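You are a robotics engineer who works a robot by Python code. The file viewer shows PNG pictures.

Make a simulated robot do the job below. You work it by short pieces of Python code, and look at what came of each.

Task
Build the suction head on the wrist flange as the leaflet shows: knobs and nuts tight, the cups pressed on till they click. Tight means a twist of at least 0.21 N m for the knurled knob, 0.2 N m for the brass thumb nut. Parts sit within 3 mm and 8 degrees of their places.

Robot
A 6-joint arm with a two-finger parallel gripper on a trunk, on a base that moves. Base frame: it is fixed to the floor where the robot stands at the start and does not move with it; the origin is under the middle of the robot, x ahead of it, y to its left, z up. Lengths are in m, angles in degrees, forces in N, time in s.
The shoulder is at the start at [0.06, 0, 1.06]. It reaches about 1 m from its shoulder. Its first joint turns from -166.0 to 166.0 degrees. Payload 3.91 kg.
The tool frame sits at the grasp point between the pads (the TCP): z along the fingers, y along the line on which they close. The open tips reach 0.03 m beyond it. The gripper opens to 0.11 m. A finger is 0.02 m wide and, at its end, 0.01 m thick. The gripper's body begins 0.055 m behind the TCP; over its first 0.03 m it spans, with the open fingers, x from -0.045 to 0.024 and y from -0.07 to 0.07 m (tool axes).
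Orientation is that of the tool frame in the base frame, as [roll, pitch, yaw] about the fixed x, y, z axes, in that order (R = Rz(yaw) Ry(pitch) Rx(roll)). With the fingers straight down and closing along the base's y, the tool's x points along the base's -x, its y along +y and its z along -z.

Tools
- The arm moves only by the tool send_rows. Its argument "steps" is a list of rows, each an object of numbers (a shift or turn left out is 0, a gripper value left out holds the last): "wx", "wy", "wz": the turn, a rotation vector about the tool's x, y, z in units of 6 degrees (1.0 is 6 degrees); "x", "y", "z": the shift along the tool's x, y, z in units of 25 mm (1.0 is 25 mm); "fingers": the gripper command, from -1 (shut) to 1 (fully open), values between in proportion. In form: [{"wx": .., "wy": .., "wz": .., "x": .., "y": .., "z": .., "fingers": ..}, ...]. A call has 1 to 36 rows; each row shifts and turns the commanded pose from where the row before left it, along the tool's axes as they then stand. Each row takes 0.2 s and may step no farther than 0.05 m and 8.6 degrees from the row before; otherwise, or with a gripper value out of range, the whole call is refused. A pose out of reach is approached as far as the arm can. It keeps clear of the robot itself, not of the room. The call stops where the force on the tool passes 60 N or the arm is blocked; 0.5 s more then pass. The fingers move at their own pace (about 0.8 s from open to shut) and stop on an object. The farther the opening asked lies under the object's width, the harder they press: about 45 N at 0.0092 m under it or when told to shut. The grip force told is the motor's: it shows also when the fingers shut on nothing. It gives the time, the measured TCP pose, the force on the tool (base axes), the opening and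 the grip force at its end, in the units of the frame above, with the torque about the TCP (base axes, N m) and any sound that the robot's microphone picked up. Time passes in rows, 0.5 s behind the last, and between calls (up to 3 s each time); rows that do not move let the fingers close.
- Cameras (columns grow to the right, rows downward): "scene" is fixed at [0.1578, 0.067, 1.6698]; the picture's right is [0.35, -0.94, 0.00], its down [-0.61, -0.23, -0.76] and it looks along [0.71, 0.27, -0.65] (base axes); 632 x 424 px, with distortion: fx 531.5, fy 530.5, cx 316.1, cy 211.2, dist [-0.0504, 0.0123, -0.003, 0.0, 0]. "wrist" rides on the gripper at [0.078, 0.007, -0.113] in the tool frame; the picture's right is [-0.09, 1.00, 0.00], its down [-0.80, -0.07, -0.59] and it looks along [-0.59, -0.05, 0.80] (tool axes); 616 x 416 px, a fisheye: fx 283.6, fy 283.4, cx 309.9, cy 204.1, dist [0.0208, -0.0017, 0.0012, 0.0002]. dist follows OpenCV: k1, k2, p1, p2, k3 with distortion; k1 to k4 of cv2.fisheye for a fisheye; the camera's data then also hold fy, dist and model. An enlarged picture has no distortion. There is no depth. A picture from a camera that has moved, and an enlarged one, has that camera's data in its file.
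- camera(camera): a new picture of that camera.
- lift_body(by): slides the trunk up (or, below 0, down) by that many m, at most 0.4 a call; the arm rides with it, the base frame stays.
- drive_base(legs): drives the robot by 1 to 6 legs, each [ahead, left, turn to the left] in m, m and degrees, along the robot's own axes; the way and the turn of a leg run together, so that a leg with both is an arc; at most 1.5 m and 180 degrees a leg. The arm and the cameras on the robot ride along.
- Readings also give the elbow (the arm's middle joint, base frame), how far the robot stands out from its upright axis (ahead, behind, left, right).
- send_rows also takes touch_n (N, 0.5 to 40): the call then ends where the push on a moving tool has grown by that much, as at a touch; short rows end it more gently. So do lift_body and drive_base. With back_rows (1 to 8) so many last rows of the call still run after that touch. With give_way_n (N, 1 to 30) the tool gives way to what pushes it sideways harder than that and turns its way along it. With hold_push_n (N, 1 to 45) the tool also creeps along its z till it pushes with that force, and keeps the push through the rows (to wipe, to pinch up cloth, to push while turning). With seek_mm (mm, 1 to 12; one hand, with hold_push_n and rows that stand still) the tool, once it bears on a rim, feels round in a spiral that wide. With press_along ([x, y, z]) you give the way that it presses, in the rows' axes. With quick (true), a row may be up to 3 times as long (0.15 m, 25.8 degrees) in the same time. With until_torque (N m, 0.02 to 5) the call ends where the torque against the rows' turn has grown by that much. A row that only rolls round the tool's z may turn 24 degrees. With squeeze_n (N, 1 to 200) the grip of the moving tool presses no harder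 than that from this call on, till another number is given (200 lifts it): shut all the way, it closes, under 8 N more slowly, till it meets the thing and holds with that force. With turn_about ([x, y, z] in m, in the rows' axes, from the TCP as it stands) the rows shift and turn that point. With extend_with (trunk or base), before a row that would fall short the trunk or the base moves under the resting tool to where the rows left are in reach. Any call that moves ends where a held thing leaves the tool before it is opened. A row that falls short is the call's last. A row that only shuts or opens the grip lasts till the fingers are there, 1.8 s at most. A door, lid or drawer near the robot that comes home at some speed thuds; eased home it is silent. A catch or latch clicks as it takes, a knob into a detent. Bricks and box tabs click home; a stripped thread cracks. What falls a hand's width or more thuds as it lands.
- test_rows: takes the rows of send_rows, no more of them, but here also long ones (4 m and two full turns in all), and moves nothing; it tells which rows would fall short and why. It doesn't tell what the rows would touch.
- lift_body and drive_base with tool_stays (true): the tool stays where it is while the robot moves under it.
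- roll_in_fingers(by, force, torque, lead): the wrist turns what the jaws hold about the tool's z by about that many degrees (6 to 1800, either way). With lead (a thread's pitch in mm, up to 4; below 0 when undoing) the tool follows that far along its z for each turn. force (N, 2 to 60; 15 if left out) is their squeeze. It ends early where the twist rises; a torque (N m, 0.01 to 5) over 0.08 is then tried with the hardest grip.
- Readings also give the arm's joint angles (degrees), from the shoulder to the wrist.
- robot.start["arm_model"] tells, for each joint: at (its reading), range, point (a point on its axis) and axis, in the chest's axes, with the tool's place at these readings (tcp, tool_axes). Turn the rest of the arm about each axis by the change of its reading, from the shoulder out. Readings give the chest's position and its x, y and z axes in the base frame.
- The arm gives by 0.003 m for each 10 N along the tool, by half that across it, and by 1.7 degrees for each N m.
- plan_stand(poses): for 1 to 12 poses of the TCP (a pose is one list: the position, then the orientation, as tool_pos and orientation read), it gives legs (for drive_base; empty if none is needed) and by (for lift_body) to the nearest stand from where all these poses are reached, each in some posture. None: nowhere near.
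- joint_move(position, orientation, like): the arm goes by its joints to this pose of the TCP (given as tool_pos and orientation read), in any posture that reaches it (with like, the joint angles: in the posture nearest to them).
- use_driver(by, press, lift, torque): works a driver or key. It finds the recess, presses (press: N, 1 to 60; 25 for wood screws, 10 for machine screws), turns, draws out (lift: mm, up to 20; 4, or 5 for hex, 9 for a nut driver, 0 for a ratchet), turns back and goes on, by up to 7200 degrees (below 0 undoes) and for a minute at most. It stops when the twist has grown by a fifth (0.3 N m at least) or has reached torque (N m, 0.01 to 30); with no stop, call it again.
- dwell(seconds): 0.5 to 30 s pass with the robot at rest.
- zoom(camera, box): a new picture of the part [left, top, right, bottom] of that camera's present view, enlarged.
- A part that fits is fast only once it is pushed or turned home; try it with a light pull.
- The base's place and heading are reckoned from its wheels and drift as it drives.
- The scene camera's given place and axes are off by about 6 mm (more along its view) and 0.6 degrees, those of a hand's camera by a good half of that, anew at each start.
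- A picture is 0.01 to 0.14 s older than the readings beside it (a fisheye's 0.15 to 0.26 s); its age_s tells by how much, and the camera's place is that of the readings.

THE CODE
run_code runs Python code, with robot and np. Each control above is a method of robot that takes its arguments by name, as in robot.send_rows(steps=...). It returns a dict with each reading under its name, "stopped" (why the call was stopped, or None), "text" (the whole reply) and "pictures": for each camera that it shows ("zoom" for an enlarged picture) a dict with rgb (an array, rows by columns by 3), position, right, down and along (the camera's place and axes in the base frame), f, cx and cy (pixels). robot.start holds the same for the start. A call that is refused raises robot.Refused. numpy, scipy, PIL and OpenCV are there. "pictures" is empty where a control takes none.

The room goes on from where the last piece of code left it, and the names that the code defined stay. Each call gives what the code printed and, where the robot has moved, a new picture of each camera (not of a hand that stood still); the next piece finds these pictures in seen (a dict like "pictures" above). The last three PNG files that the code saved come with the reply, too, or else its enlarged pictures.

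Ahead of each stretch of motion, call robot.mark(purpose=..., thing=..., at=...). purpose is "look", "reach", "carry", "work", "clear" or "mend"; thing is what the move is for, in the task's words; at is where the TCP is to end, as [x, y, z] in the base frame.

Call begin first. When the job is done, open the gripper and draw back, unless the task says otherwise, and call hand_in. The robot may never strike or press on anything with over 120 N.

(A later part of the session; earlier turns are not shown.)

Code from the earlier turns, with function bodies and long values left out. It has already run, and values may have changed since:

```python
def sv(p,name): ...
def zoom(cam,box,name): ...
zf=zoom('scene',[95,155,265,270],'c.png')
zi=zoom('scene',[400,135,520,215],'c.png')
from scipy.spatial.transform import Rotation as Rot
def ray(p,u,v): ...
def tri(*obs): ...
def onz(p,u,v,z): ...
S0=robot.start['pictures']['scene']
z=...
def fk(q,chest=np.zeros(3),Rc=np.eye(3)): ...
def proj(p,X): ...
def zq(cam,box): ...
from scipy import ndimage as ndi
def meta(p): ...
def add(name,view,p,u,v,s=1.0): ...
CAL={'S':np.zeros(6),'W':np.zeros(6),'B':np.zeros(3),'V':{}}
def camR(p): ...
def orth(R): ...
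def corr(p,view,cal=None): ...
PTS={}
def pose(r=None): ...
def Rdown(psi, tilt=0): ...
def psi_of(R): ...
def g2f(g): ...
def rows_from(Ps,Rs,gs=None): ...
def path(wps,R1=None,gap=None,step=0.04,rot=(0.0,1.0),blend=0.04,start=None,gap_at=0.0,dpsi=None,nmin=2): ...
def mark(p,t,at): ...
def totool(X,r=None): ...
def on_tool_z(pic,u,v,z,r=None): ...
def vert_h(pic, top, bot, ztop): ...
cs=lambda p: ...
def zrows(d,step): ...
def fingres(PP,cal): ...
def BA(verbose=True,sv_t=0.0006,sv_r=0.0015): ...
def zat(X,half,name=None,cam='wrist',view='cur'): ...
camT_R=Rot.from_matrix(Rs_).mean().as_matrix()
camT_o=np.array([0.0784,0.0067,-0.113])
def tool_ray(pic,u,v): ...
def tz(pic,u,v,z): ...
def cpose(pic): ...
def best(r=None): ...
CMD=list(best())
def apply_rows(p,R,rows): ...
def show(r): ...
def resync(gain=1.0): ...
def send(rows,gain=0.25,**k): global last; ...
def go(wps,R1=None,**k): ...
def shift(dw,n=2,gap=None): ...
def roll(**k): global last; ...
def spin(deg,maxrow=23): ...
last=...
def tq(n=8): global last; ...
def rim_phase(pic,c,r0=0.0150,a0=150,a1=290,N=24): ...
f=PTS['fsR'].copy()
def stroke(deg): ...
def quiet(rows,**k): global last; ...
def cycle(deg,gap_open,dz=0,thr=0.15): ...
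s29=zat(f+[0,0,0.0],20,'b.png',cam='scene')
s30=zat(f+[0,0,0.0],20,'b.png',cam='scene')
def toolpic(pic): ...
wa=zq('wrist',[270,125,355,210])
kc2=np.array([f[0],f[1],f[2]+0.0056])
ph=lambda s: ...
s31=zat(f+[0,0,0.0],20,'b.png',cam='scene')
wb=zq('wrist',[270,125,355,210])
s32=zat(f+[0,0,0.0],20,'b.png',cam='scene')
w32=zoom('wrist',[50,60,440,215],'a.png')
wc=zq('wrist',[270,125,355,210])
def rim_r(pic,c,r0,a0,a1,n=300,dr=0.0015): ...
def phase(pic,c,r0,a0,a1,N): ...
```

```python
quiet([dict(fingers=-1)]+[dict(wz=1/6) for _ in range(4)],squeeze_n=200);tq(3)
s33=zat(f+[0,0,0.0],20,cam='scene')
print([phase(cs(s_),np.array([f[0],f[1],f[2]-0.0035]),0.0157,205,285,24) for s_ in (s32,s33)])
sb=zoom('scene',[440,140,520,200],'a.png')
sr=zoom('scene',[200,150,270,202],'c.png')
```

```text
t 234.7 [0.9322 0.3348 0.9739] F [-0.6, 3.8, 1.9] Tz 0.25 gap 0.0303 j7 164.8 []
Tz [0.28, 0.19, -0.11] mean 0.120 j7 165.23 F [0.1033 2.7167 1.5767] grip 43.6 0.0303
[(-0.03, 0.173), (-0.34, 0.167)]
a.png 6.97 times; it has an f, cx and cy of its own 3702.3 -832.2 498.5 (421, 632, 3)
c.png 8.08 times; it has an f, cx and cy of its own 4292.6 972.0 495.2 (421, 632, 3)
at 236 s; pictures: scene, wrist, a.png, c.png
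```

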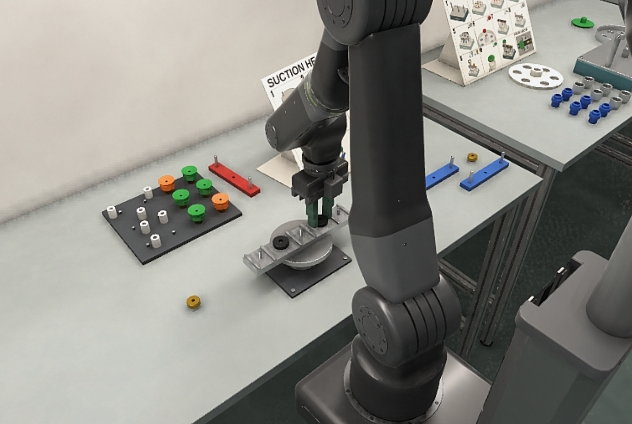

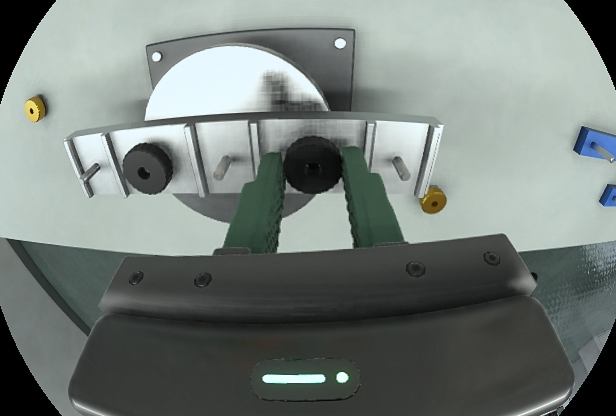

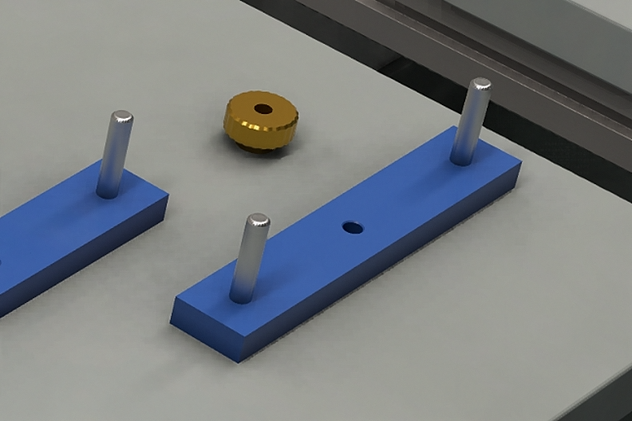

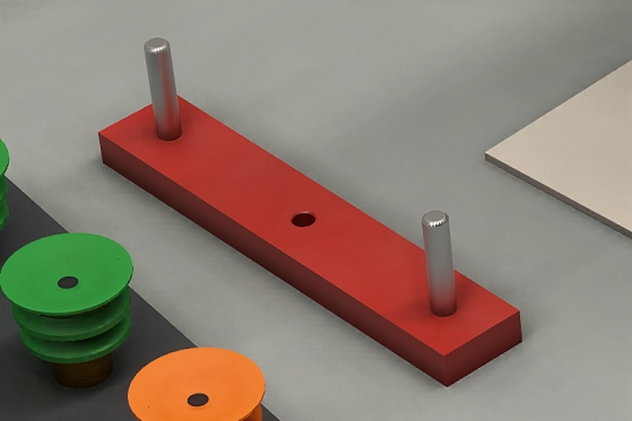

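```python
zb=0.8605
def vh_from_bottom(pic,bot,top,z0):
    X=onz(pic,*bot,z0);o,d=ray(pic,*top);t=((X-o)[:2]@d[:2])/(d[:2]@d[:2]);return o+t*d
print(vh_from_bottom(cs(sr),(449,386),(446,356),zb),vh_from_bottom(cs(sr),(522,340),(520,310),zb),vh_from_bottom(cs(sb),(238,362),(245,337),zb))
zt=0.8725
for pic,c in((sr,[(99,132),(446,356),(520,310),(303,219),(169,133),(443,308)]),(sb,[(176,296),(245,337),(521,162),(353,228),(241,297),(461,160)]),(zi,[(36,277),(85,306),(311,172),(176,222),(85,277),(265,171)])):
    X=[onz(cs(pic),*a,zt) for a in c];print(np.array(X),np.linalg.norm(X[0]-X[1]),np.linalg.norm(X[2]-X[1]),np.linalg.norm(X[4]-X[5]),np.degrees(np.arctan2(*(X[5]-X[4])[[1,0]])))
print(vh_from_bottom(cs(sr),(443,308),(435,217),zt),vh_from_bottom(cs(sb),(241,297),(258,218),zt))
print('stud d',28/sr['f']*((onz(cs(sr),443,308,zt)-cs(sr)['position'])@cs(sr)['along']),'hole',25/sr['f']*((onz(cs(sr),303,219,zt)-cs(sr)['position'])@cs(sr)['along']))
print('nut3',onz(cs(sb),263,109,0.8755))
for n in('rL','rM','rR'):print(n,PTS[n])
```

```text
[1.0458 0.5451 0.8719] [1.073  0.5333 0.8719] [1.2412 0.0551 0.8716]
[[1.1117 0.6937 0.8725]
 [1.0451 0.5447 0.8725]
 [1.0723 0.533  0.8725]
 [1.0918 0.6136 0.8725]
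 [1.1185 0.6727 0.8725]
 [1.0656 0.555  0.8725]] 0.16317757030634197 0.029620286458545825 0.12904614617194562 -114.16145630795097
[[ 1.2557  0.0807  0.8725]
 [ 1.24    0.0552  0.8725]
 [ 1.3791 -0.0283  0.8725]
 [ 1.3171  0.026   0.8725]
 [ 1.2626  0.0592  0.8725]
 [ 1.3732 -0.0074  0.8725]] 0.029999774150612595 0.16221910718888125 0.1290277455012701 -31.03579415985232
[[1.1907 0.2002 0.8725]
 [1.1769 0.1747 0.8725]
 [1.3161 0.091  0.8725]
 [1.2543 0.1461 0.8725]
 [1.1982 0.1788 0.8725]
 [1.3096 0.1122 0.8725]] 0.028995802893077637 0.1624585015527282 0.12982233667759477 -30.856481013859884
[1.0658 0.5547 0.9062] [1.2626 0.0598 0.9065]
stud d 0.008327997911855893 hole 0.007629053869330043
nut3 [1.378  0.0651 0.8755]
rL [0.8029 0.4103 0.9542]
rM [0.8884 0.3594 0.9539]
rR [0.9741 0.3084 0.9533]
at 236 s; pictures: none, as the robot has not moved
```

```python
resync(0.7);p=CMD[0].copy()
mark('clear','knurled knob',p+[0,0,0.04])
quiet([dict(fingers=g2f(0.040)),dict()])
b=np.array([1.2543,0.1461,0.8725]);psi_b=-30.9
mark('reach','blue bar',[b[0],b[1],0.8975])
go([[p[0],p[1],1.015],[b[0],b[1],1.0],[b[0],b[1],0.913]],Rdown(psi_b),gap=0.05,gap_at=0.25,blend=0.05,rot=(0.06,0.9),step=0.04)
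w34=zoom('wrist',[215,0,410,256],'a.png');print(proj(corr(w34,'cur'),[b,[1.1982,0.1788,0.9065],[1.3096,0.1122,0.9065]]))
```

```text
t 238.0 [0.9316 0.3347 0.9722] F [-0.9, 0.1, 0.0] Tz 0.03 gap 0.04 j7 165.4 []
t 241.8 p [1.2558 0.1481 0.9144] psi -30.57 z [ 0.0056 -0.0034] F [-1.3, -0.6, 0.5] T [-0.04, 0.02, -0.01] gap 0.0504 0.2 j [50.8, 53.5, 0.0, 69.1, -0.3, 57.0, 40.4]
   > joints allow a turn about the tool's z of: [130.0, -210.0]
   err mm [1.5 2.  1.4]
a.png 1.97 times; it has an f, cx and cy of its own 558.9 300.7 508.2 (616, 616, 3)
[[294.3394 407.3314]
 [253.5282 152.4171]
 [309.4613 648.1337]]
at 242 s; pictures: scene, wrist, a.png
```

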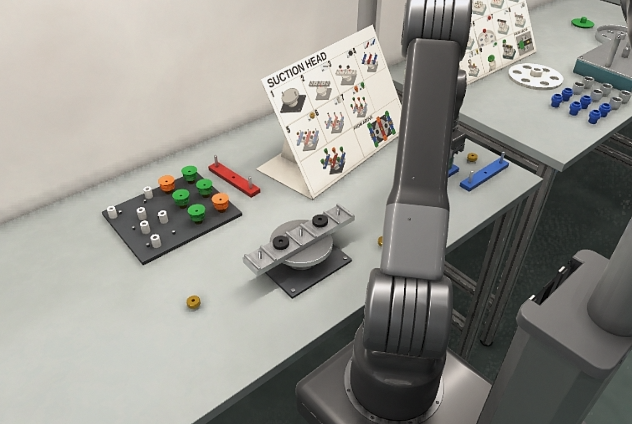

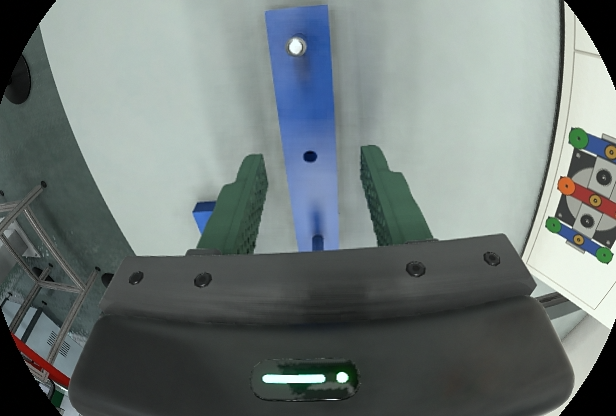

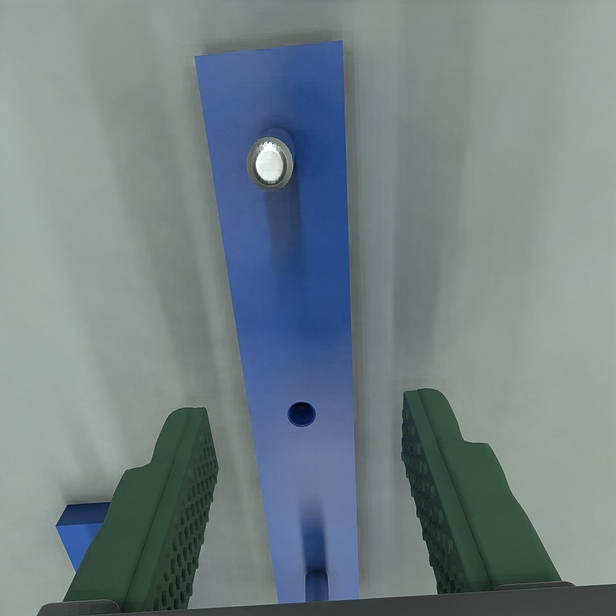

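```python
def bar_in_tool(pic,hole,cl,cr,el,er,zt):
    h=tz(pic,*hole,zt);a=tz(pic,*cl,zt);b_=tz(pic,*cr,zt);c=tz(pic,*el,zt);d=tz(pic,*er,zt)
    v=(a+b_)/2-(c+d)/2;ang=np.degrees(np.arctan2((a-c)[1],(a-c)[0])+np.arctan2((b_-d)[1],(b_-d)[0]))/2
    print('hole',h,'width',np.linalg.norm(a-b_),abs(c[1]-d[1]),'half len',np.linalg.norm((a+b_)/2-h),'angle',ang);return h,ang
zt=best()[0][2]-0.8722
h,ang=bar_in_tool(w34,(301.5,414),(195,57),(343,41),(278,602),(359,598),zt)
p,R=best();hw=p+R@h;psi_b=psi_of(R)-ang;print(hw,psi_b,CMD[0])
go([[hw[0],hw[1],0.8972]],Rdown(psi_b),nmin=4)
w35=zoom('wrist',[215,0,410,256],'a.png')
```

```text
hole [-0.0007 -0.0015  0.0422] width 0.030179066900885176 0.030092120680588957 half len 0.08208511493345559 angle 0.36172440572465664
[1.2558 0.1463 0.8722] -30.931953490978287 [1.2547 0.1466 0.9133]
t 243.0 p [1.2546 0.1469 0.8968] psi -30.62 z [ 0.0048 -0.0035] F [0.5, 0.0, 0.5] T [0.0, -0.02, 0.01] gap 0.0504 0.1 j [50.9, 54.9, 0.0, 69.7, -0.3, 55.1, 40.4]
   > joints allow a turn about the tool's z of: [130.0, -210.0]
   err mm [-1.2  0.6 -0.4]
a.png 1.97 times; it has an f, cx and cy of its own 558.9 300.7 508.2 (616, 616, 3)
at 243 s; pictures: scene, wrist, a.png
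```

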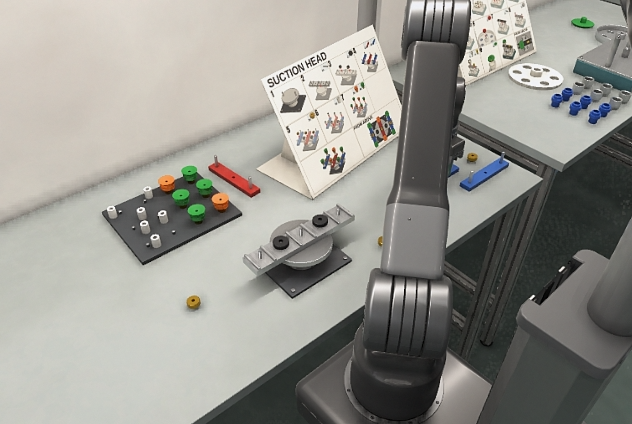

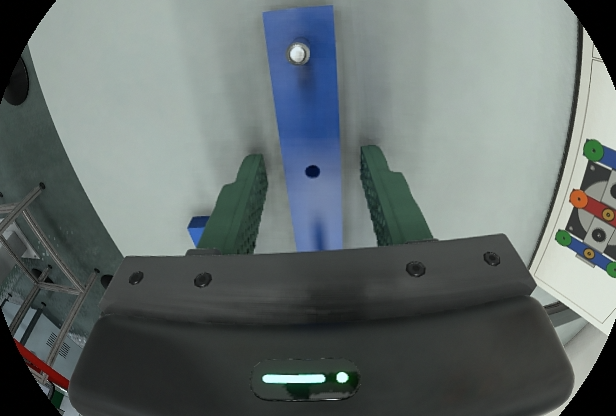

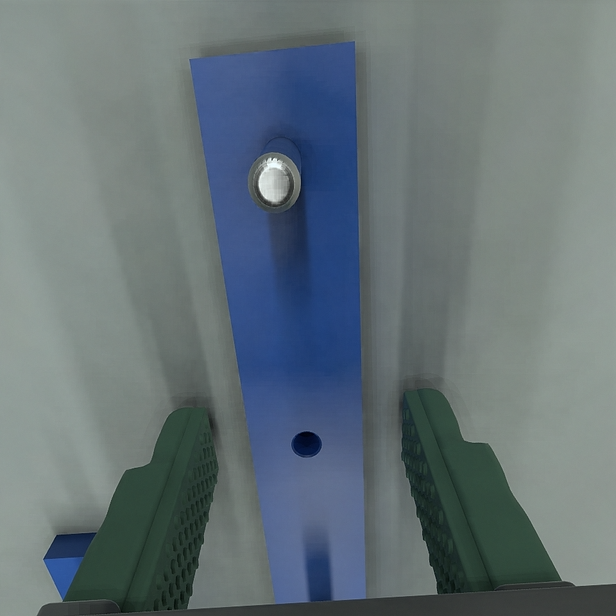

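```python
zt=best()[0][2]-0.8722
h,ang=bar_in_tool(w35,(306.5,444.5),(190,59),(355,42),(273,602),(367,598),zt)
quiet([dict(fingers=-1)])
assert 0.027<last['finger_gap']<0.032
p=CMD[0].copy();f=PTS['rR'].copy();PSI_B=59.24;R1=Rdown(PSI_B)
tgt=np.array([f[0],f[1],0.9535+0.006+0.0365])-R1@np.array([h[0],0,0])
mark('carry','blue bar',tgt)
go([[p[0],p[1],1.02],[tgt[0],tgt[1],1.025],tgt],R1,blend=0.06,rot=(0.12,0.88),step=0.033);print(tgt)
w36=zoom('wrist',[130,0,490,256],'a.png')
s36=zat(f+[0,0,0.01],30,'b.png',cam='scene')
print(proj(corr(w36,'cur'),[PTS[n] for n in('rM','fsR','scr3','scr2','rR')]),proj(cs(s36),[f,f+[0,0,0.018]]))
```

```text
hole [-0.0007 -0.0002  0.0246] width 0.029611310024052134 0.03069523220456464 half len 0.0809509263736376 angle 0.40361029605498805
t 244.4 [1.2547 0.1463 0.8968] F [0.2, 0.6, -0.3] Tz 0.02 gap 0.0296 j7 39.9 []
t 248.0 p [0.9741 0.3084 0.9941] psi 59.30 z [-0.0011 -0.0011] F [-0.4, 0.1, -2.3] T [0.01, 0.03, -0.02] gap 0.0296 44.9 j [18.6, 23.6, 0.0, 107.5, 0.0, 49.0, -17.4]
   > joints allow a turn about the tool's z of: [190.0, -150.0]
   err mm [ 0.4  0.6 -1.9]
[0.9737 0.3078 0.996 ]
a.png 1.19 times; it has an f, cx and cy of its own 338.2 307.6 446.5 (616, 616, 3)
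[[527.8342 371.9756]
 [409.7484 372.2742]
 [354.8169 224.9102]
 [609.9665 198.8612]
 [310.6045 388.5771]] [[318.1744 234.0705]
 [319.9899 187.003 ]]
at 248 s; pictures: scene, wrist, a.png, b.png
```

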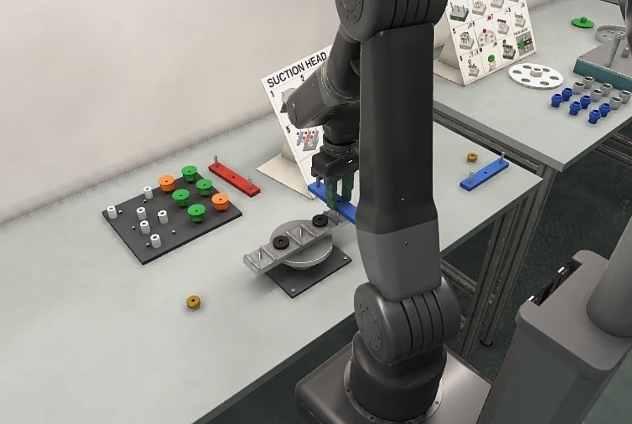

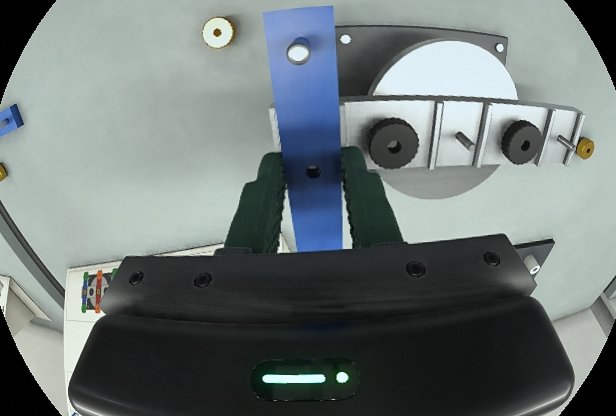

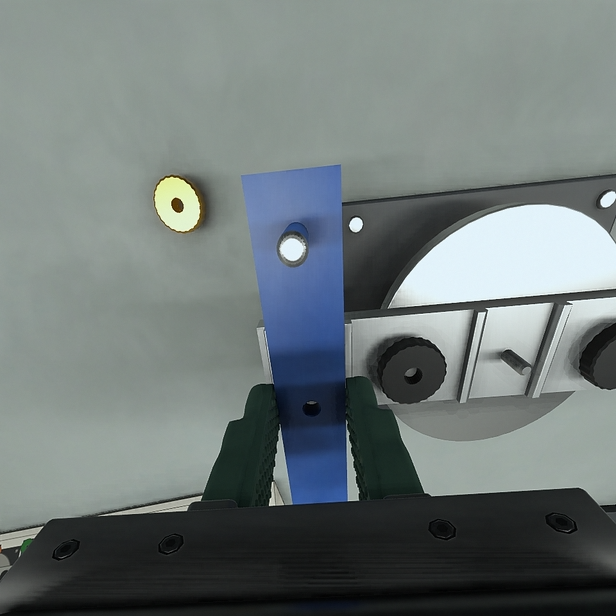

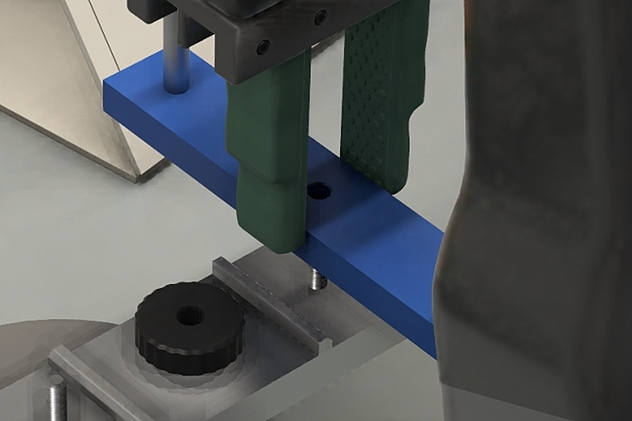

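```python
w36b=zoom('wrist',[215,0,410,256],'a.png')
h,ang=bar_in_tool(w36,(311.5,408.5),(242,175),(341,165),(293,504),(348,501),0.0246)
# rib heading in the tool frame
a=tz(w36,478,312,0.9941-0.940);b_=tz(w36,459.5,402,0.9941-0.940);print('rib',np.degrees(np.arctan2((a-b_)[1],(a-b_)[0])))
a=tz(w36,352,320,0.9941-0.934);b_=tz(w36,600,299,0.9941-0.934);print('rail edge',np.degrees(np.arctan2((b_-a)[1],(b_-a)[0]))-90)
pa=best()[0];mark('carry','blue bar',[pa[0],pa[1],0.9705])
send(zrows(0.008,0.002)+zrows(0.009,0.003)+zrows(0.010,0.002),touch_n=7);print(best()[0]-pa)
s37=zat(f+[0,0,-0.01],30,'b.png',cam='scene')
```

```text
a.png 1.97 times; it has an f, cx and cy of its own 558.9 300.7 508.2 (616, 616, 3)
hole [-0.001  -0.      0.0246] width 0.029379844422867528 0.02975204541824064 half len 0.08113635474078705 angle 0.25889202676562556
rib 0.16732612110086542
rail edge 0.275584911408032
t 251.2 p [0.9734 0.3077 0.9707] psi 59.28 z [-0.0002 -0.0008] F [0.1, 0.9, -1.5] T [-0.01, 0.02, -0.02] gap 0.0296 45.0 j [18.6, 26.4, 0.0, 108.9, -0.1, 44.8, -17.3]
   > joints allow a turn about the tool's z of: [190.0, -150.0]
   > stopped in row 12: the force on the tool changed by as much as was asked; the commanded pose now lies on the row's line, as far along as the tool got
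   resync [-0.0005 -0.0003  0.0022]
[-0.0008 -0.0007 -0.0234]
at 251 s; pictures: scene, wrist, a.png, b.png
```

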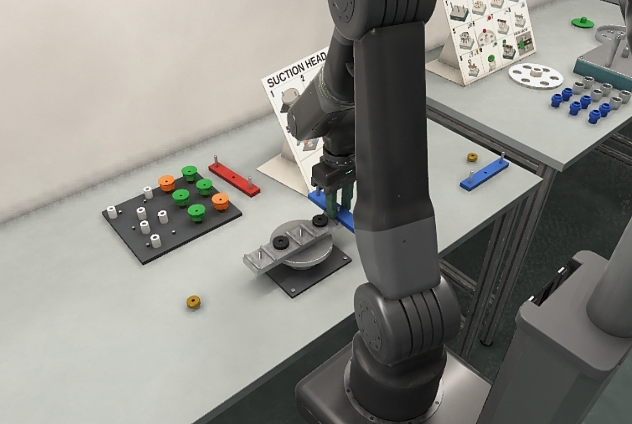

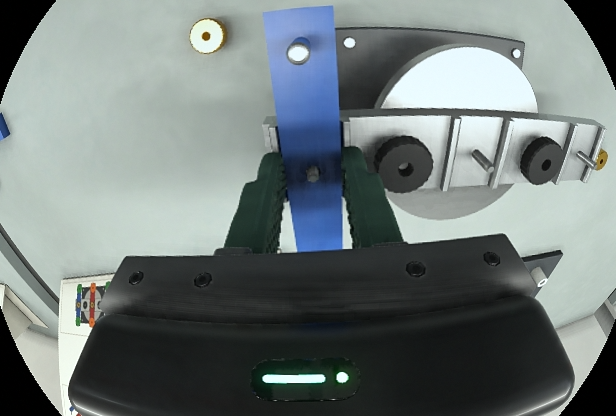

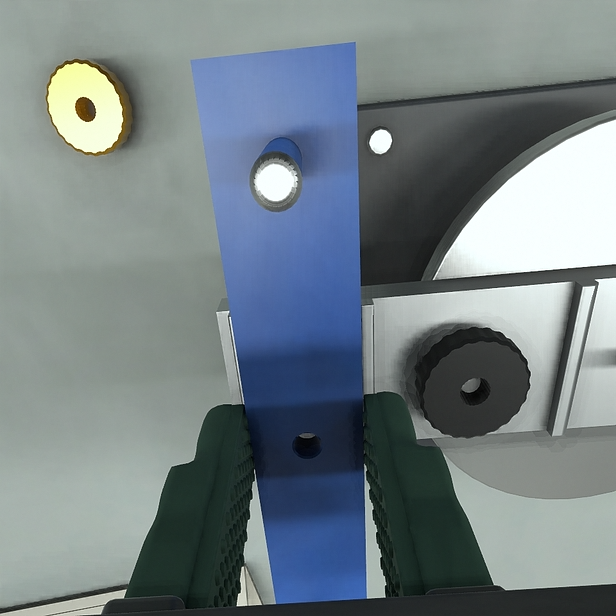

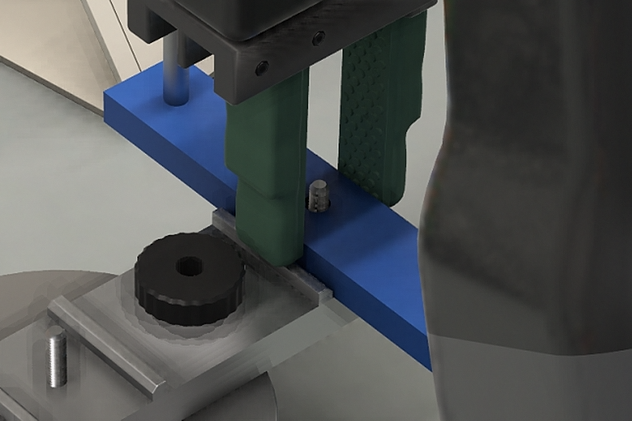

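```python
add('nut2','W36',w36b,85.5,109,1);add('scr3','W36',w36b,380.5,141,1);add('rM','W36',w36,526,371,1)
p=CMD[0].copy()
mark('clear','blue bar',p+[0,0,0.05])
quiet([dict(fingers=g2f(0.036)),dict()])
b=np.array([1.3171,0.026,0.8725])+[0.0013,0,0];psi_b=-31.0
mark('reach','blue bar',[b[0],b[1],0.8972])
go([[p[0],p[1],1.04],[b[0],b[1],1.0],[b[0],b[1],0.913]],Rdown(psi_b),gap=0.05,gap_at=0.25,blend=0.05,rot=(0.1,0.9),step=0.04)
w38=zoom('wrist',[215,0,410,256],'a.png');print(proj(corr(w38,'cur'),[b]))
```

```text
t 252.3 [0.9732 0.3078 0.9705] F [0.5, 0.5, -0.2] Tz 0.0 gap 0.0357 j7 -17.3 []
t 256.0 p [1.319  0.0252 0.914 ] psi -30.94 z [0.002  0.0037] F [-0.4, -0.3, -0.2] T [0.0, 0.01, 0.0] gap 0.0499 0.0 j [62.5, 61.1, 0.0, 52.7, 0.2, 66.0, 28.9]
   > joints allow a turn about the tool's z of: [140.0, -200.0]
   err mm [ 0.6 -0.8  1. ]
a.png 1.97 times; it has an f, cx and cy of its own 558.9 300.7 508.2 (616, 616, 3)
[[307.9202 411.9682]]
at 256 s; pictures: scene, wrist, a.png
```

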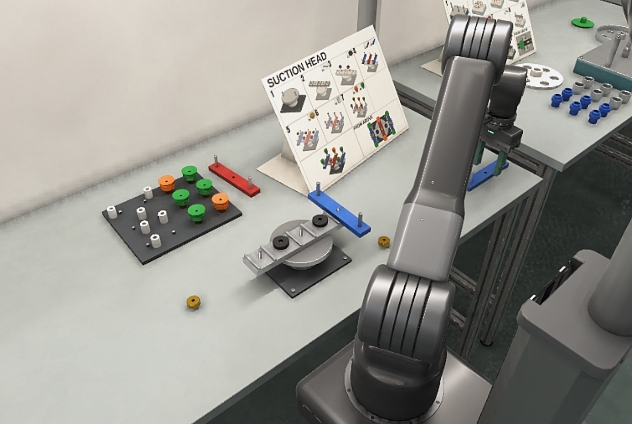

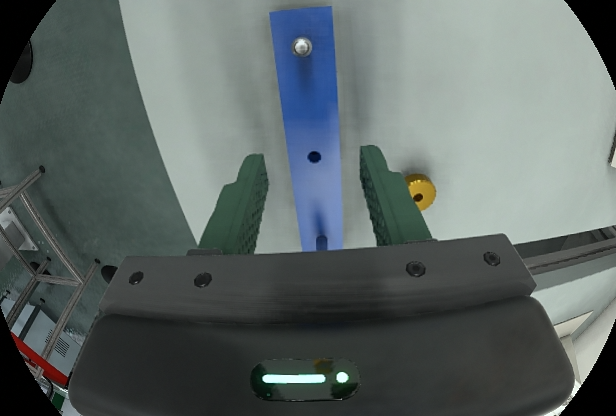

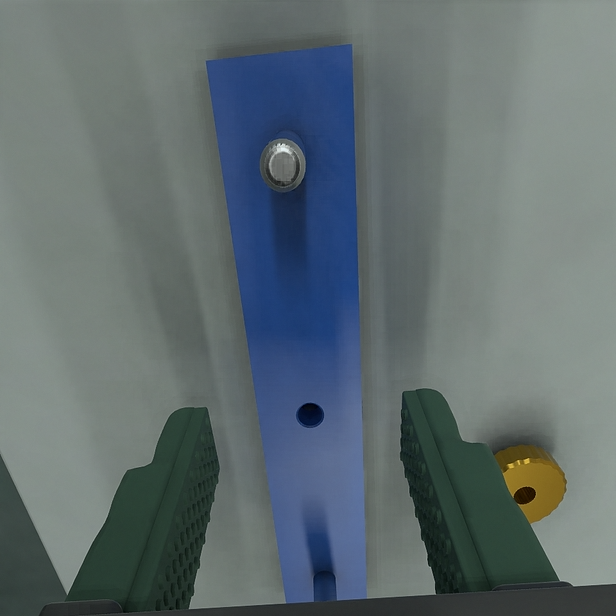

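```python
zt=best()[0][2]-0.8722
h,ang=bar_in_tool(w38,(310,415),(206,61),(352,45),(285,602),(367,598),zt)
p,R=best();hw=p+R@h;psi_b=psi_of(R)-ang+0.3;print(hw,psi_b,CMD[0])
nut3=p+R@tz(w38,525,494.5,p[2]-0.8753);print('nut3',nut3)
go([[hw[0],hw[1],0.8972]],Rdown(psi_b),nmin=4)
quiet([dict(fingers=-1)])
assert 0.027<last['finger_gap']<0.032
p=CMD[0].copy();zoff=best()[0][2]-0.8722;f=PTS['rL'].copy();R1=Rdown(PSI_B)
tgt=np.array([f[0],f[1],0.9540+0.007+0.0365])
mark('carry','blue bar',tgt)
go([[p[0],p[1],1.05],[tgt[0],tgt[1],1.05],tgt],R1,blend=0.07,rot=(0.1,0.88),step=0.038);print(tgt,zoff)
w39=zoom('wrist',[130,0,490,256],'a.png')
s39=zat(f+[0,0,0.01],30,'b.png',cam='scene')
zh_=best()[0][2]-zoff
print(proj(corr(w39,'cur'),[PTS[n] for n in('rM','scr2','scr3','rL')]),proj(cs(s39),[f,[f[0],f[1],zh_]]))
```

```text
hole [-0.001   0.0009  0.0418] width 0.029765854383406475 0.030360095759280364 half len 0.08159524397610637 angle 0.06497902285708831
[1.3204 0.0256 0.8722] -30.707348554604035 [1.3186 0.0258 0.9132]
nut3 [1.3808 0.0649 0.8756]
t 257.3 p [1.3191 0.0267 0.8966] psi -30.90 z [0.0015 0.0045] F [-0.4, 0.6, -0.7] T [0.01, -0.02, -0.02] gap 0.0499 0.1 j [62.4, 62.5, 0.0, 53.0, 0.2, 64.4, 28.9]
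   > joints allow a turn about the tool's z of: [140.0, -200.0]
   err mm [-1.4  1.1 -0.6]
t 258.3 [1.319  0.0266 0.8962] F [0.0, 0.1, -0.2] Tz 0.01 gap 0.0296 j7 28.9 []
t 264.1 p [0.8038 0.4089 0.9996] psi 58.95 z [0.     0.0002] F [0.4, -0.6, -2.8] T [0.02, -0.03, 0.0] gap 0.0296 45.0 j [-14.7, 18.6, 0.0, 113.6, 0.0, 47.8, 16.3]
   > joints allow a turn about the tool's z of: [150.0, -180.0]
   err mm [ 0.9 -1.5  2.1]
[0.8029 0.4103 0.9975] 0.024031727561958705
a.png 1.19 times; it has an f, cx and cy of its own 338.2 307.6 446.5 (616, 616, 3)
[[118.3353 401.0976]
 [252.687  235.942 ]
 [ 30.6724 260.1107]
 [315.751  384.8065]] [[321.1585 237.0671]
 [315.77   179.975 ]]
at 264 s; pictures: scene, wrist, a.png, b.png
```

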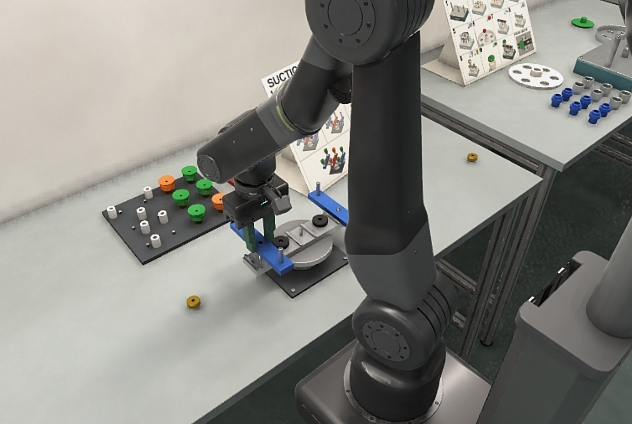

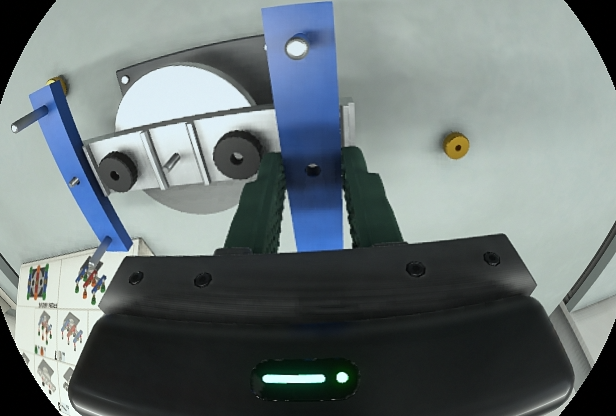

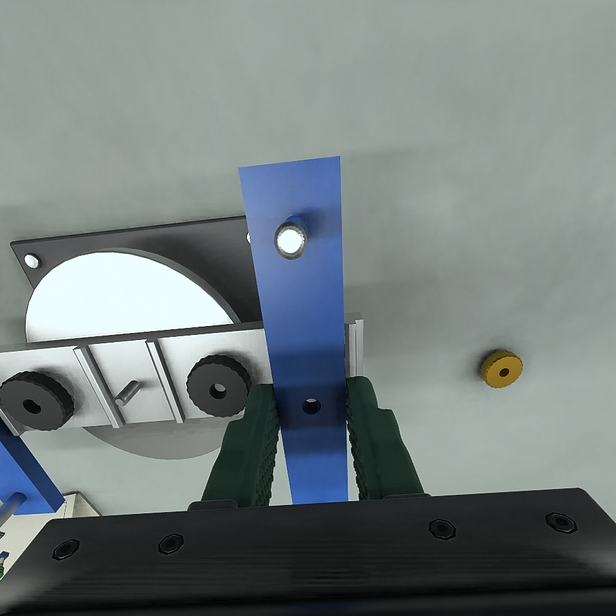

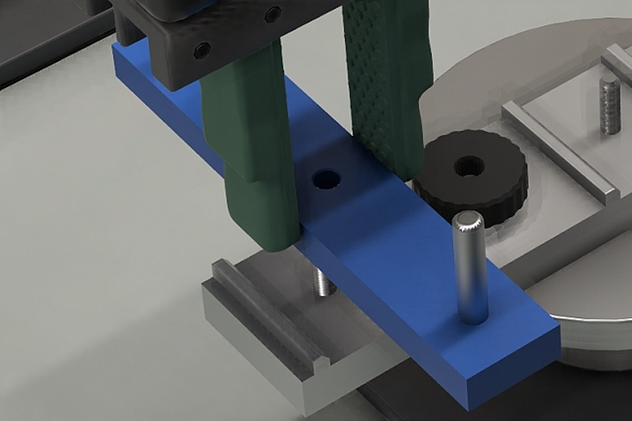

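```python
h,ang=bar_in_tool(w39,(311.5,406),(239,168),(340,156),(293,504),(348,501),0.024)
add('rM','W39',w39,119.5,400.5,1);add('scr3','W39',w39,31.5,261,1);add('nut1','W39',w39,504,372.5,1)
add('b39','W39',w39,311.5,406,0.7);add('b39','S',s39,326.5,179.5,1)
add('b39s','W39',w39,290.5,241,0.7);add('b39s','S',s39,468,217,1)
add('kL','W39',w39,218.5,391,1);add('kL','S',s39,469,166,1)
add('kR','W36',w36b,474.5,391,1);add('kR','W39',w39,32,406,1);add('kR','S',s36,190,316,1)
BA(verbose=['rL','b39','b39s','kL','kR','nut1'])
print(PTS['rL']-PTS['b39'],PTS['b39s']-PTS['b39'],CMD[0],best()[0])
a=tz(w39,73,348,0.9996-0.940);b_=tz(w39,111,427,0.9996-0.940);print('rib',np.degrees(np.arctan2((a-b_)[1],(a-b_)[0])))
d=PTS['b39s']-PTS['b39'];print(np.degrees(np.arctan2(-d[1],-d[0])))
```

```text
hole [0.0005 0.0001 0.024 ] width 0.029564432710427076 0.02961341869787578 half len 0.08135591926728432 angle 0.09762542673664046
S [ 0.0008 -0.0023  0.0155 -0.0041  0.0041  0.0009] 
W [-0.0009 -0.0013  0.01   -0.0016 -0.002  -0.0017] sd [0.0003 0.0006 0.0008 0.0014 0.0011 0.0013] 
B [-0.0047 -0.0004 -0.0198] rms 0.4639108710592475 priors [-0.6 -0.3 -0.2 -0.3 -0.6  0.   0. ]
W4 [ 0.1  0.4  0.3  0.6 -0.1 -0.2]
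W5 [ 0.4  0.   0.   0.1 -0.2 -0.8]
W7 [-0.  -0.5 -0.1 -0.8 -0.1  0. ]
W8 [-1.1  0.1 -0.1 -0.   0.8  0.4]
nut1 [0.7087 0.5138 0.875 ] sd [0.4 0.5 1.1]
rL [0.8029 0.4104 0.9541] sd [0.3 0.3 0.9]
b39 [0.8049 0.4083 0.9745] sd [0.8 0.6 1.3]
b39s [0.7712 0.3526 1.0099] sd [0.5 0.4 1.1]
kL [0.8464 0.3853 0.9491] sd [1.5 0.8 2. ]
kR [0.9322 0.3341 0.9483] sd [0.4 0.4 1. ]
[-0.002   0.0021 -0.0204] [-0.0337 -0.0557  0.0354] [0.8031 0.41   0.998 ] [0.8038 0.4089 0.9996]
rib 1.8380930256239392
58.84526927182052
at 264 s; pictures: none, as the robot has not moved
```

```python
def sceneoff(pic,uv,z,f):
    X=onz(cs(pic),*uv,z);print('scene offset (target-part) mm',((f-X)[:2]*1000).round(1));return f-X
pa=best()[0]
send(shift([-0.0010,0.0017,-0.0065],3));print(best()[0]-pa)
w40=zoom('wrist',[130,0,490,256],'a.png')
s40=zat(f+[0,0,0.01],30,'b.png',cam='scene')
zh_=best()[0][2]-zoff
print(proj(corr(w40,'cur'),[PTS[n] for n in('rM','kL','scr3','rL')]),proj(cs(s40),[f,[f[0],f[1],zh_]]))
```

```text
t 265.1 p [0.8028 0.4128 0.9907] psi 59.00 z [0.     0.0002] F [0.2, -0.2, -1.9] T [0.02, -0.01, -0.02] gap 0.0296 44.7 j [-15.1, 20.0, 0.0, 113.7, 0.0, 46.3, 16.6]
   > joints allow a turn about the tool's z of: [150.0, -180.0]
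   err mm [ 0.7  1.2 -0.8]
[-0.001   0.004  -0.0089]
a.png 1.19 times; it has an f, cx and cy of its own 338.2 307.6 446.5 (616, 616, 3)
[[103.5405 407.6514]
 [207.111  396.0383]
 [ 15.2324 259.6509]
 [310.6965 390.9612]] [[321.5047 236.8577]
 [318.3637 203.6326]]
at 265 s; pictures: scene, wrist, a.png, b.png
```

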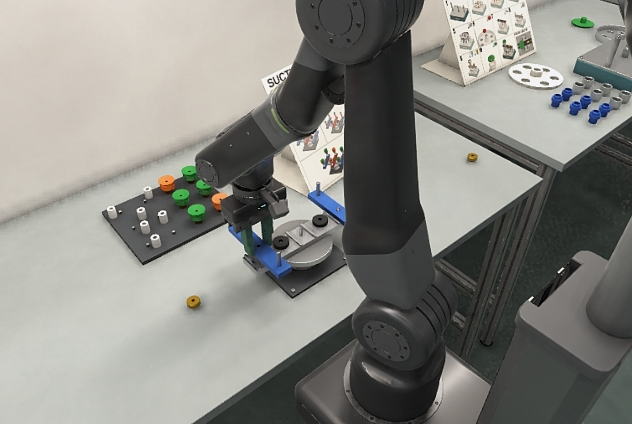

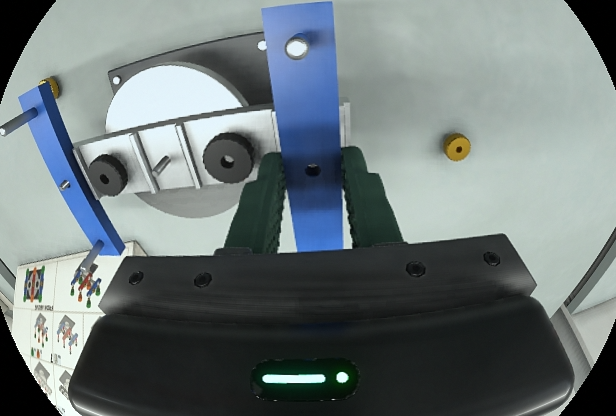

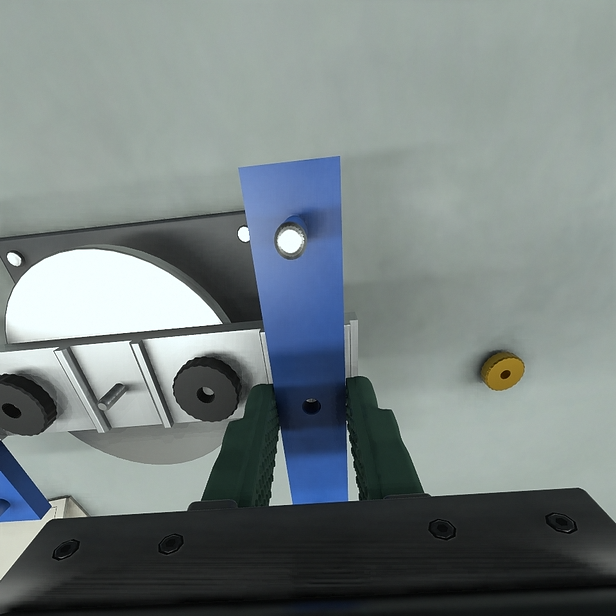

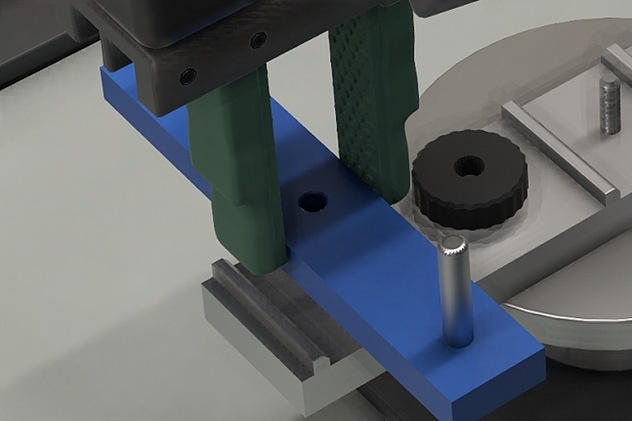

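```python
pa=best()[0];mark('carry','blue bar',[f[0],f[1],0.9702])
send(shift([-0.0002,-0.0013,0],2)+zrows(0.006,0.0015)+zrows(0.009,0.003)+zrows(0.010,0.002),touch_n=7);print(best()[0]-pa)
s41=zat(f+[0,0,-0.01],30,'b.png',cam='scene')
```

```text
t 268.5 p [0.803  0.4102 0.9699] psi 58.95 z [0.     0.0002] F [0.0, -0.3, -1.8] T [0.02, 0.01, 0.01] gap 0.0296 45.5 j [-15.0, 22.7, 0.0, 115.3, 0.0, 42.0, 16.6]
   > joints allow a turn about the tool's z of: [150.0, -190.0]
   > stopped in row 14: the force on the tool changed by as much as was asked; the commanded pose now lies on the row's line, as far along as the tool got
   resync [ 0.0009 -0.0004  0.0035]
[ 0.0002 -0.0026 -0.0209]
at 269 s; pictures: scene, wrist, b.png
```

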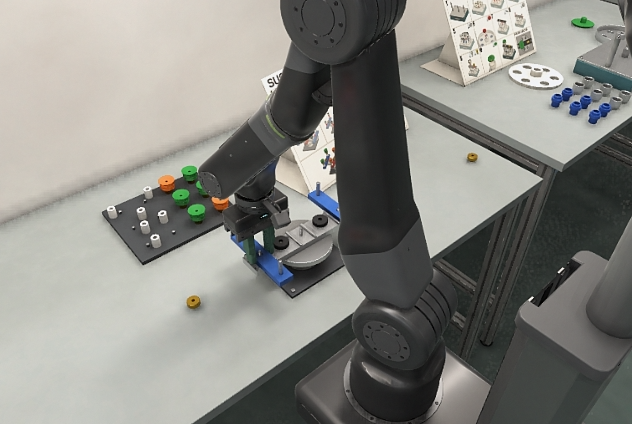

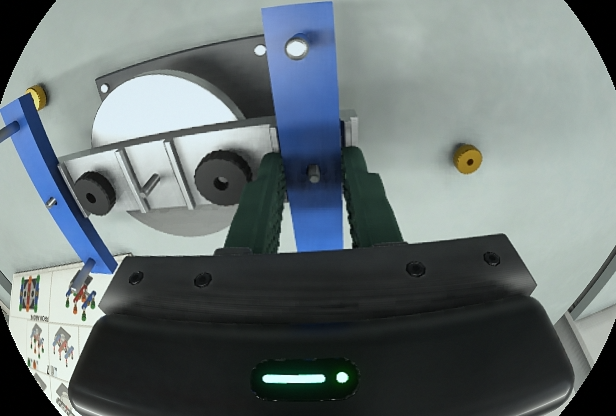

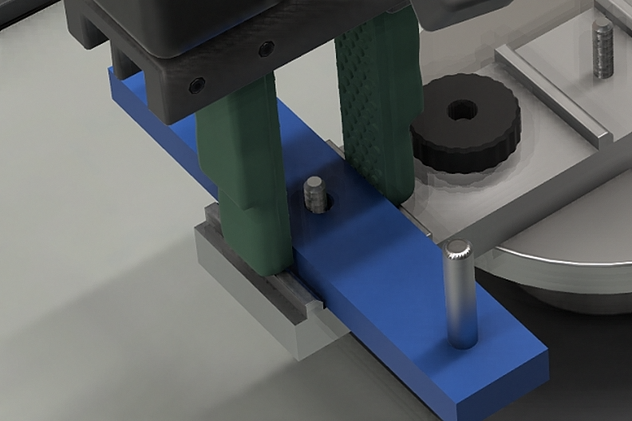

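```python
Z=cs(z) if False else None
lf=zq('scene',[250,60,340,205]);sv(lf,'a.png')
c0=cs(S0)
BL=onz(c0,310,199,0.8605);BR=onz(c0,409,129.5,0.8605);a_=(BR-BL)/np.linalg.norm(BR-BL);n_=np.array([-a_[1],a_[0],0])
def onplane(pic,u,v,P,n):
    o,d=ray(pic,u,v);return o+d*((P-o)@n)/(d@n)
TL=onplane(c0,261,80,BL,a_);TR=onplane(c0,374,25,BR,a_)
LF=lambda X:np.array([(np.array(X)-BL)@a_,(np.array(X)-BL)@n_,X[2]]).round(3)
print(BL,BR,TL,TR,LF(TL),LF(TR),np.degrees(np.arctan2(a_[1],a_[0])))
print('back corner',LF(onz(cs(sr),485,154,0.863)),'red',LF([1.0918,0.6136,0.87]),LF([1.0656,0.555,0.87]),LF([1.1185,0.6727,0.87]))
print('strut foot',LF(onz(c0,282,156,0.863)))
for n in('cupO2','cupG2'):print(n,PTS[n],LF(PTS[n]))
print('cupG1',onz(cs(zf),352,60,0.903),LF(onz(cs(zf),352,60,0.903)))
```

```text
[1.0872 0.4113 0.8605] [1.4721 0.2508 0.8605] [1.1425 0.5439 1.1208] [1.5287 0.3864 1.1232] [0.    0.144 1.121] [0.417 0.147 1.123] -22.639363984498857
back corner [-0.005  0.182  0.863] red [-0.074  0.188  0.87 ] [-0.075  0.124  0.87 ] [-0.072  0.253  0.87 ]
strut foot [0.081 0.173 0.863]
cupO2 [0.9714 0.5848 0.902 ] [-0.174  0.116  0.902]
cupG2 [1.0081 0.6457 0.901 ] [-0.163  0.186  0.901]
cupG1 [1.0415 0.7035 0.903 ] [-0.155  0.252  0.903]
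at 269 s; pictures: a.png
```

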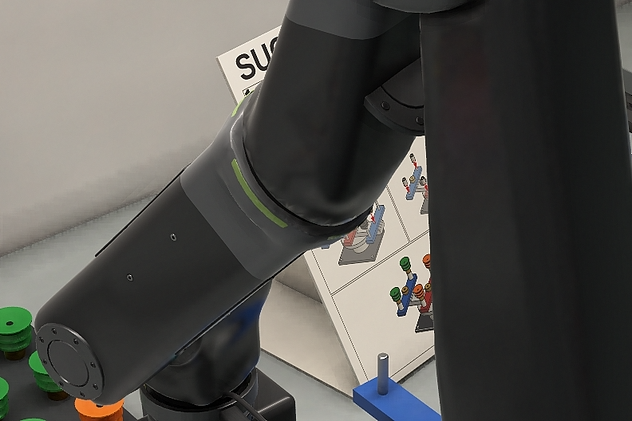

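```python
Wc=seen['wrist']
print('body',tz(Wc,123,257,-0.055),tz(Wc,505,233,-0.055),tz(Wc,72,370,-0.075),tz(Wc,570,370,-0.075))
FL=lambda s,t,z:np.array([*(BL+s*a_+t*n_)[:2],z])
p=CMD[0].copy()
mark('clear','blue bar',p+[0,0,0.05])
quiet([dict(fingers=g2f(0.036)),dict()])
b=np.array([1.0918,0.6136,0.8725])+[0.001,0,0];psi_b=65.8
mark('reach','red bar',[b[0],b[1],0.8972])
rows=path([[p[0],p[1],1.04],FL(-0.14,0.17,0.99),[b[0],b[1],0.955],[b[0],b[1],0.913]],Rdown(psi_b),start=(CMD[0],CMD[1]),gap=0.046,gap_at=0.25,blend=0.05,rot=(0.2,0.9),step=0.035)+[dict(),dict()]
print(robot.test_rows(steps=rows)['text'])
send(rows,gain=0.1)
w42=zoom('wrist',[215,0,410,256],'a.png');print(proj(corr(w42,'cur'),[b]))
```

```text
body [ 0.0221 -0.0567 -0.055 ] [ 0.0225  0.0554 -0.055 ] [-0.0583 -0.1486 -0.075 ] [-0.1148  0.1793 -0.075 ]
t 269.5 [0.8036 0.4099 0.9697] F [-0.4, -0.7, 0.6] Tz 0.03 gap 0.0359 j7 16.0 []
every row is in reach
t 273.6 p [1.0902 0.6161 0.911 ] psi 65.98 z [-0.0031 -0.0001] F [0.0, 0.8, 0.1] T [-0.01, -0.01, 0.01] gap 0.0457 0.2 j [5.5, 61.1, 0.0, 53.4, 0.1, 65.6, -11.1]
   > mean force: [0.01, 0.04, -0.11]
   > joints allow a turn about the tool's z of: [180.0, -160.0]
   resync [-0.0026  0.0025 -0.002 ]
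a.png 1.97 times; it has an f, cx and cy of its own 558.9 300.7 508.2 (616, 616, 3)
[[293.2679 413.6082]]
at 274 s; pictures: scene, wrist, a.png
```

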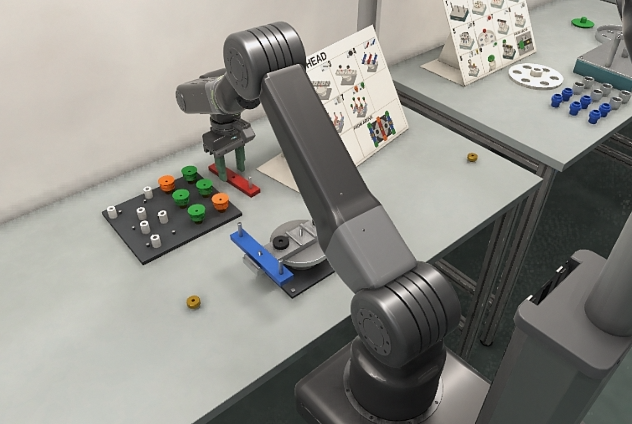

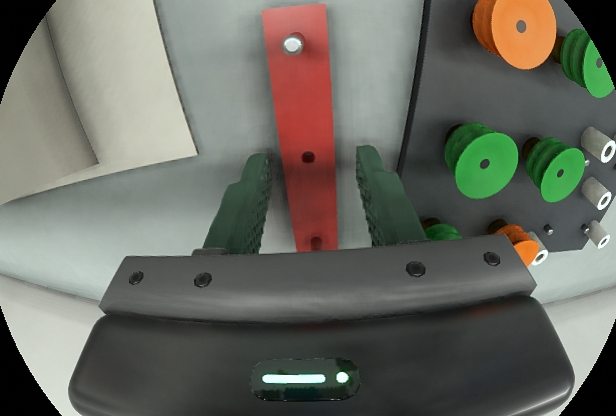

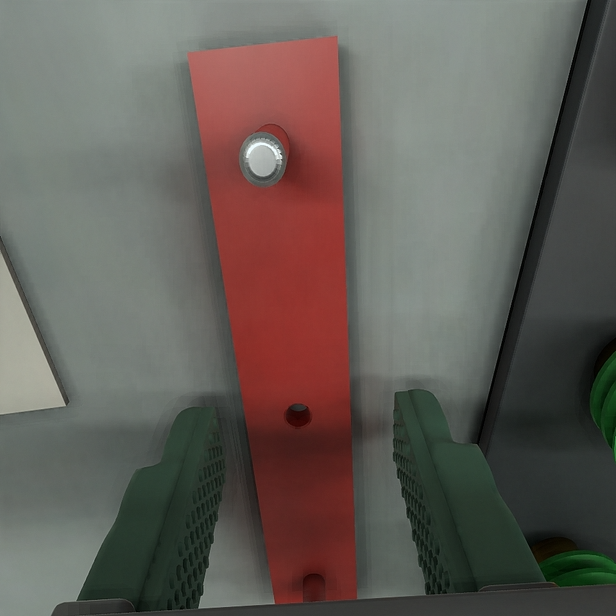

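```python
zt=best()[0][2]-0.8722
h,ang=bar_in_tool(w42,(298.3,415.3),(188,53),(338,37),(275,602),(357,598),zt)
w42b=zoom('wrist',[435,110,600,215],'b.png');w42c=zoom('wrist',[465,0,565,80],'c.png')
print(proj(corr(w42b,'cur'),[PTS[n] for n in('cupG2','cupG3','sp5')]),proj(corr(w42c,'cur'),[PTS[n] for n in('cupO2','cupG4')]))
p,R=best();hw=p+R@h;psi_b=psi_of(R)-ang+0.3;print(hw,psi_b,CMD[0])
def send(rows,gain=0.15,**k):
    global last
    for i in range(0,len(rows),36):
        last=robot.send_rows(steps=rows[i:i+36],**k);show(last)
        CMD[0],CMD[1]=apply_rows(CMD[0],CMD[1],rows[i:i+36])
        e=best()[0]-CMD[0]
        if last['stopped'] and 'measured one' in last['stopped']:
            print('   resync',e);resync(1.0);break
        elif last['stopped'] or k.get('hold_push_n'):
            print('   z resync',(e*1000).round(1));CMD[0][2]+=e[2]-0.0003*max(0,last['wrist_force'][2]);CMD[0][:2]+=0.3*e[:2]
            if last['stopped']: break
        else:
            print('   err mm',(e*1000).round(1));P_=CMD[0]+(0.4 if gain else 0)*e;resync(gain);CMD[0]=P_
    return last
go([[hw[0],hw[1],0.8972]],Rdown(psi_b),nmin=4)
quiet([dict(fingers=-1)])
w43=zoom('wrist',[215,0,410,256],'a.png')
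```

```text
hole [ 0.0007 -0.0024  0.0388] width 0.02979842370269003 0.029772531767311178 half len 0.0812425940971577 angle 0.2842250344595544
b.png 1.82 times; it has an f, cx and cy of its own 516.2 -242.8 432.0 (616, 616, 3)
c.png 1.34 times; it has an f, cx and cy of its own 379.2 -197.4 813.0 (616, 616, 3)
[[113.6589 349.8396]
 [366.2402 355.4459]
 [632.0582 274.1824]] [[211.1778 465.4911]
 [481.3607 477.5228]]
[1.092  0.6144 0.8722] 65.99320494271187 [1.0902 0.6161 0.911 ]
t 274.8 p [1.0925 0.6144 0.8991] psi 65.93 z [-0.0026  0.0006] F [-0.2, 0.4, -0.7] T [0.01, -0.02, 0.01] gap 0.0457 0.0 j [5.8, 62.0, 0.0, 53.7, 0.1, 64.3, -11.3]
   > joints allow a turn about the tool's z of: [180.0, -160.0]
   err mm [ 0.5 -0.   1.9]
t 275.8 [1.0923 0.614  0.8989] F [0.3, -0.7, -0.7] Tz 0.0 gap 0.0297 j7 -11.3 []
a.png 1.97 times; it has an f, cx and cy of its own 558.9 300.7 508.2 (616, 616, 3)
at 276 s; pictures: scene, wrist, b.png, c.png, a.png
```

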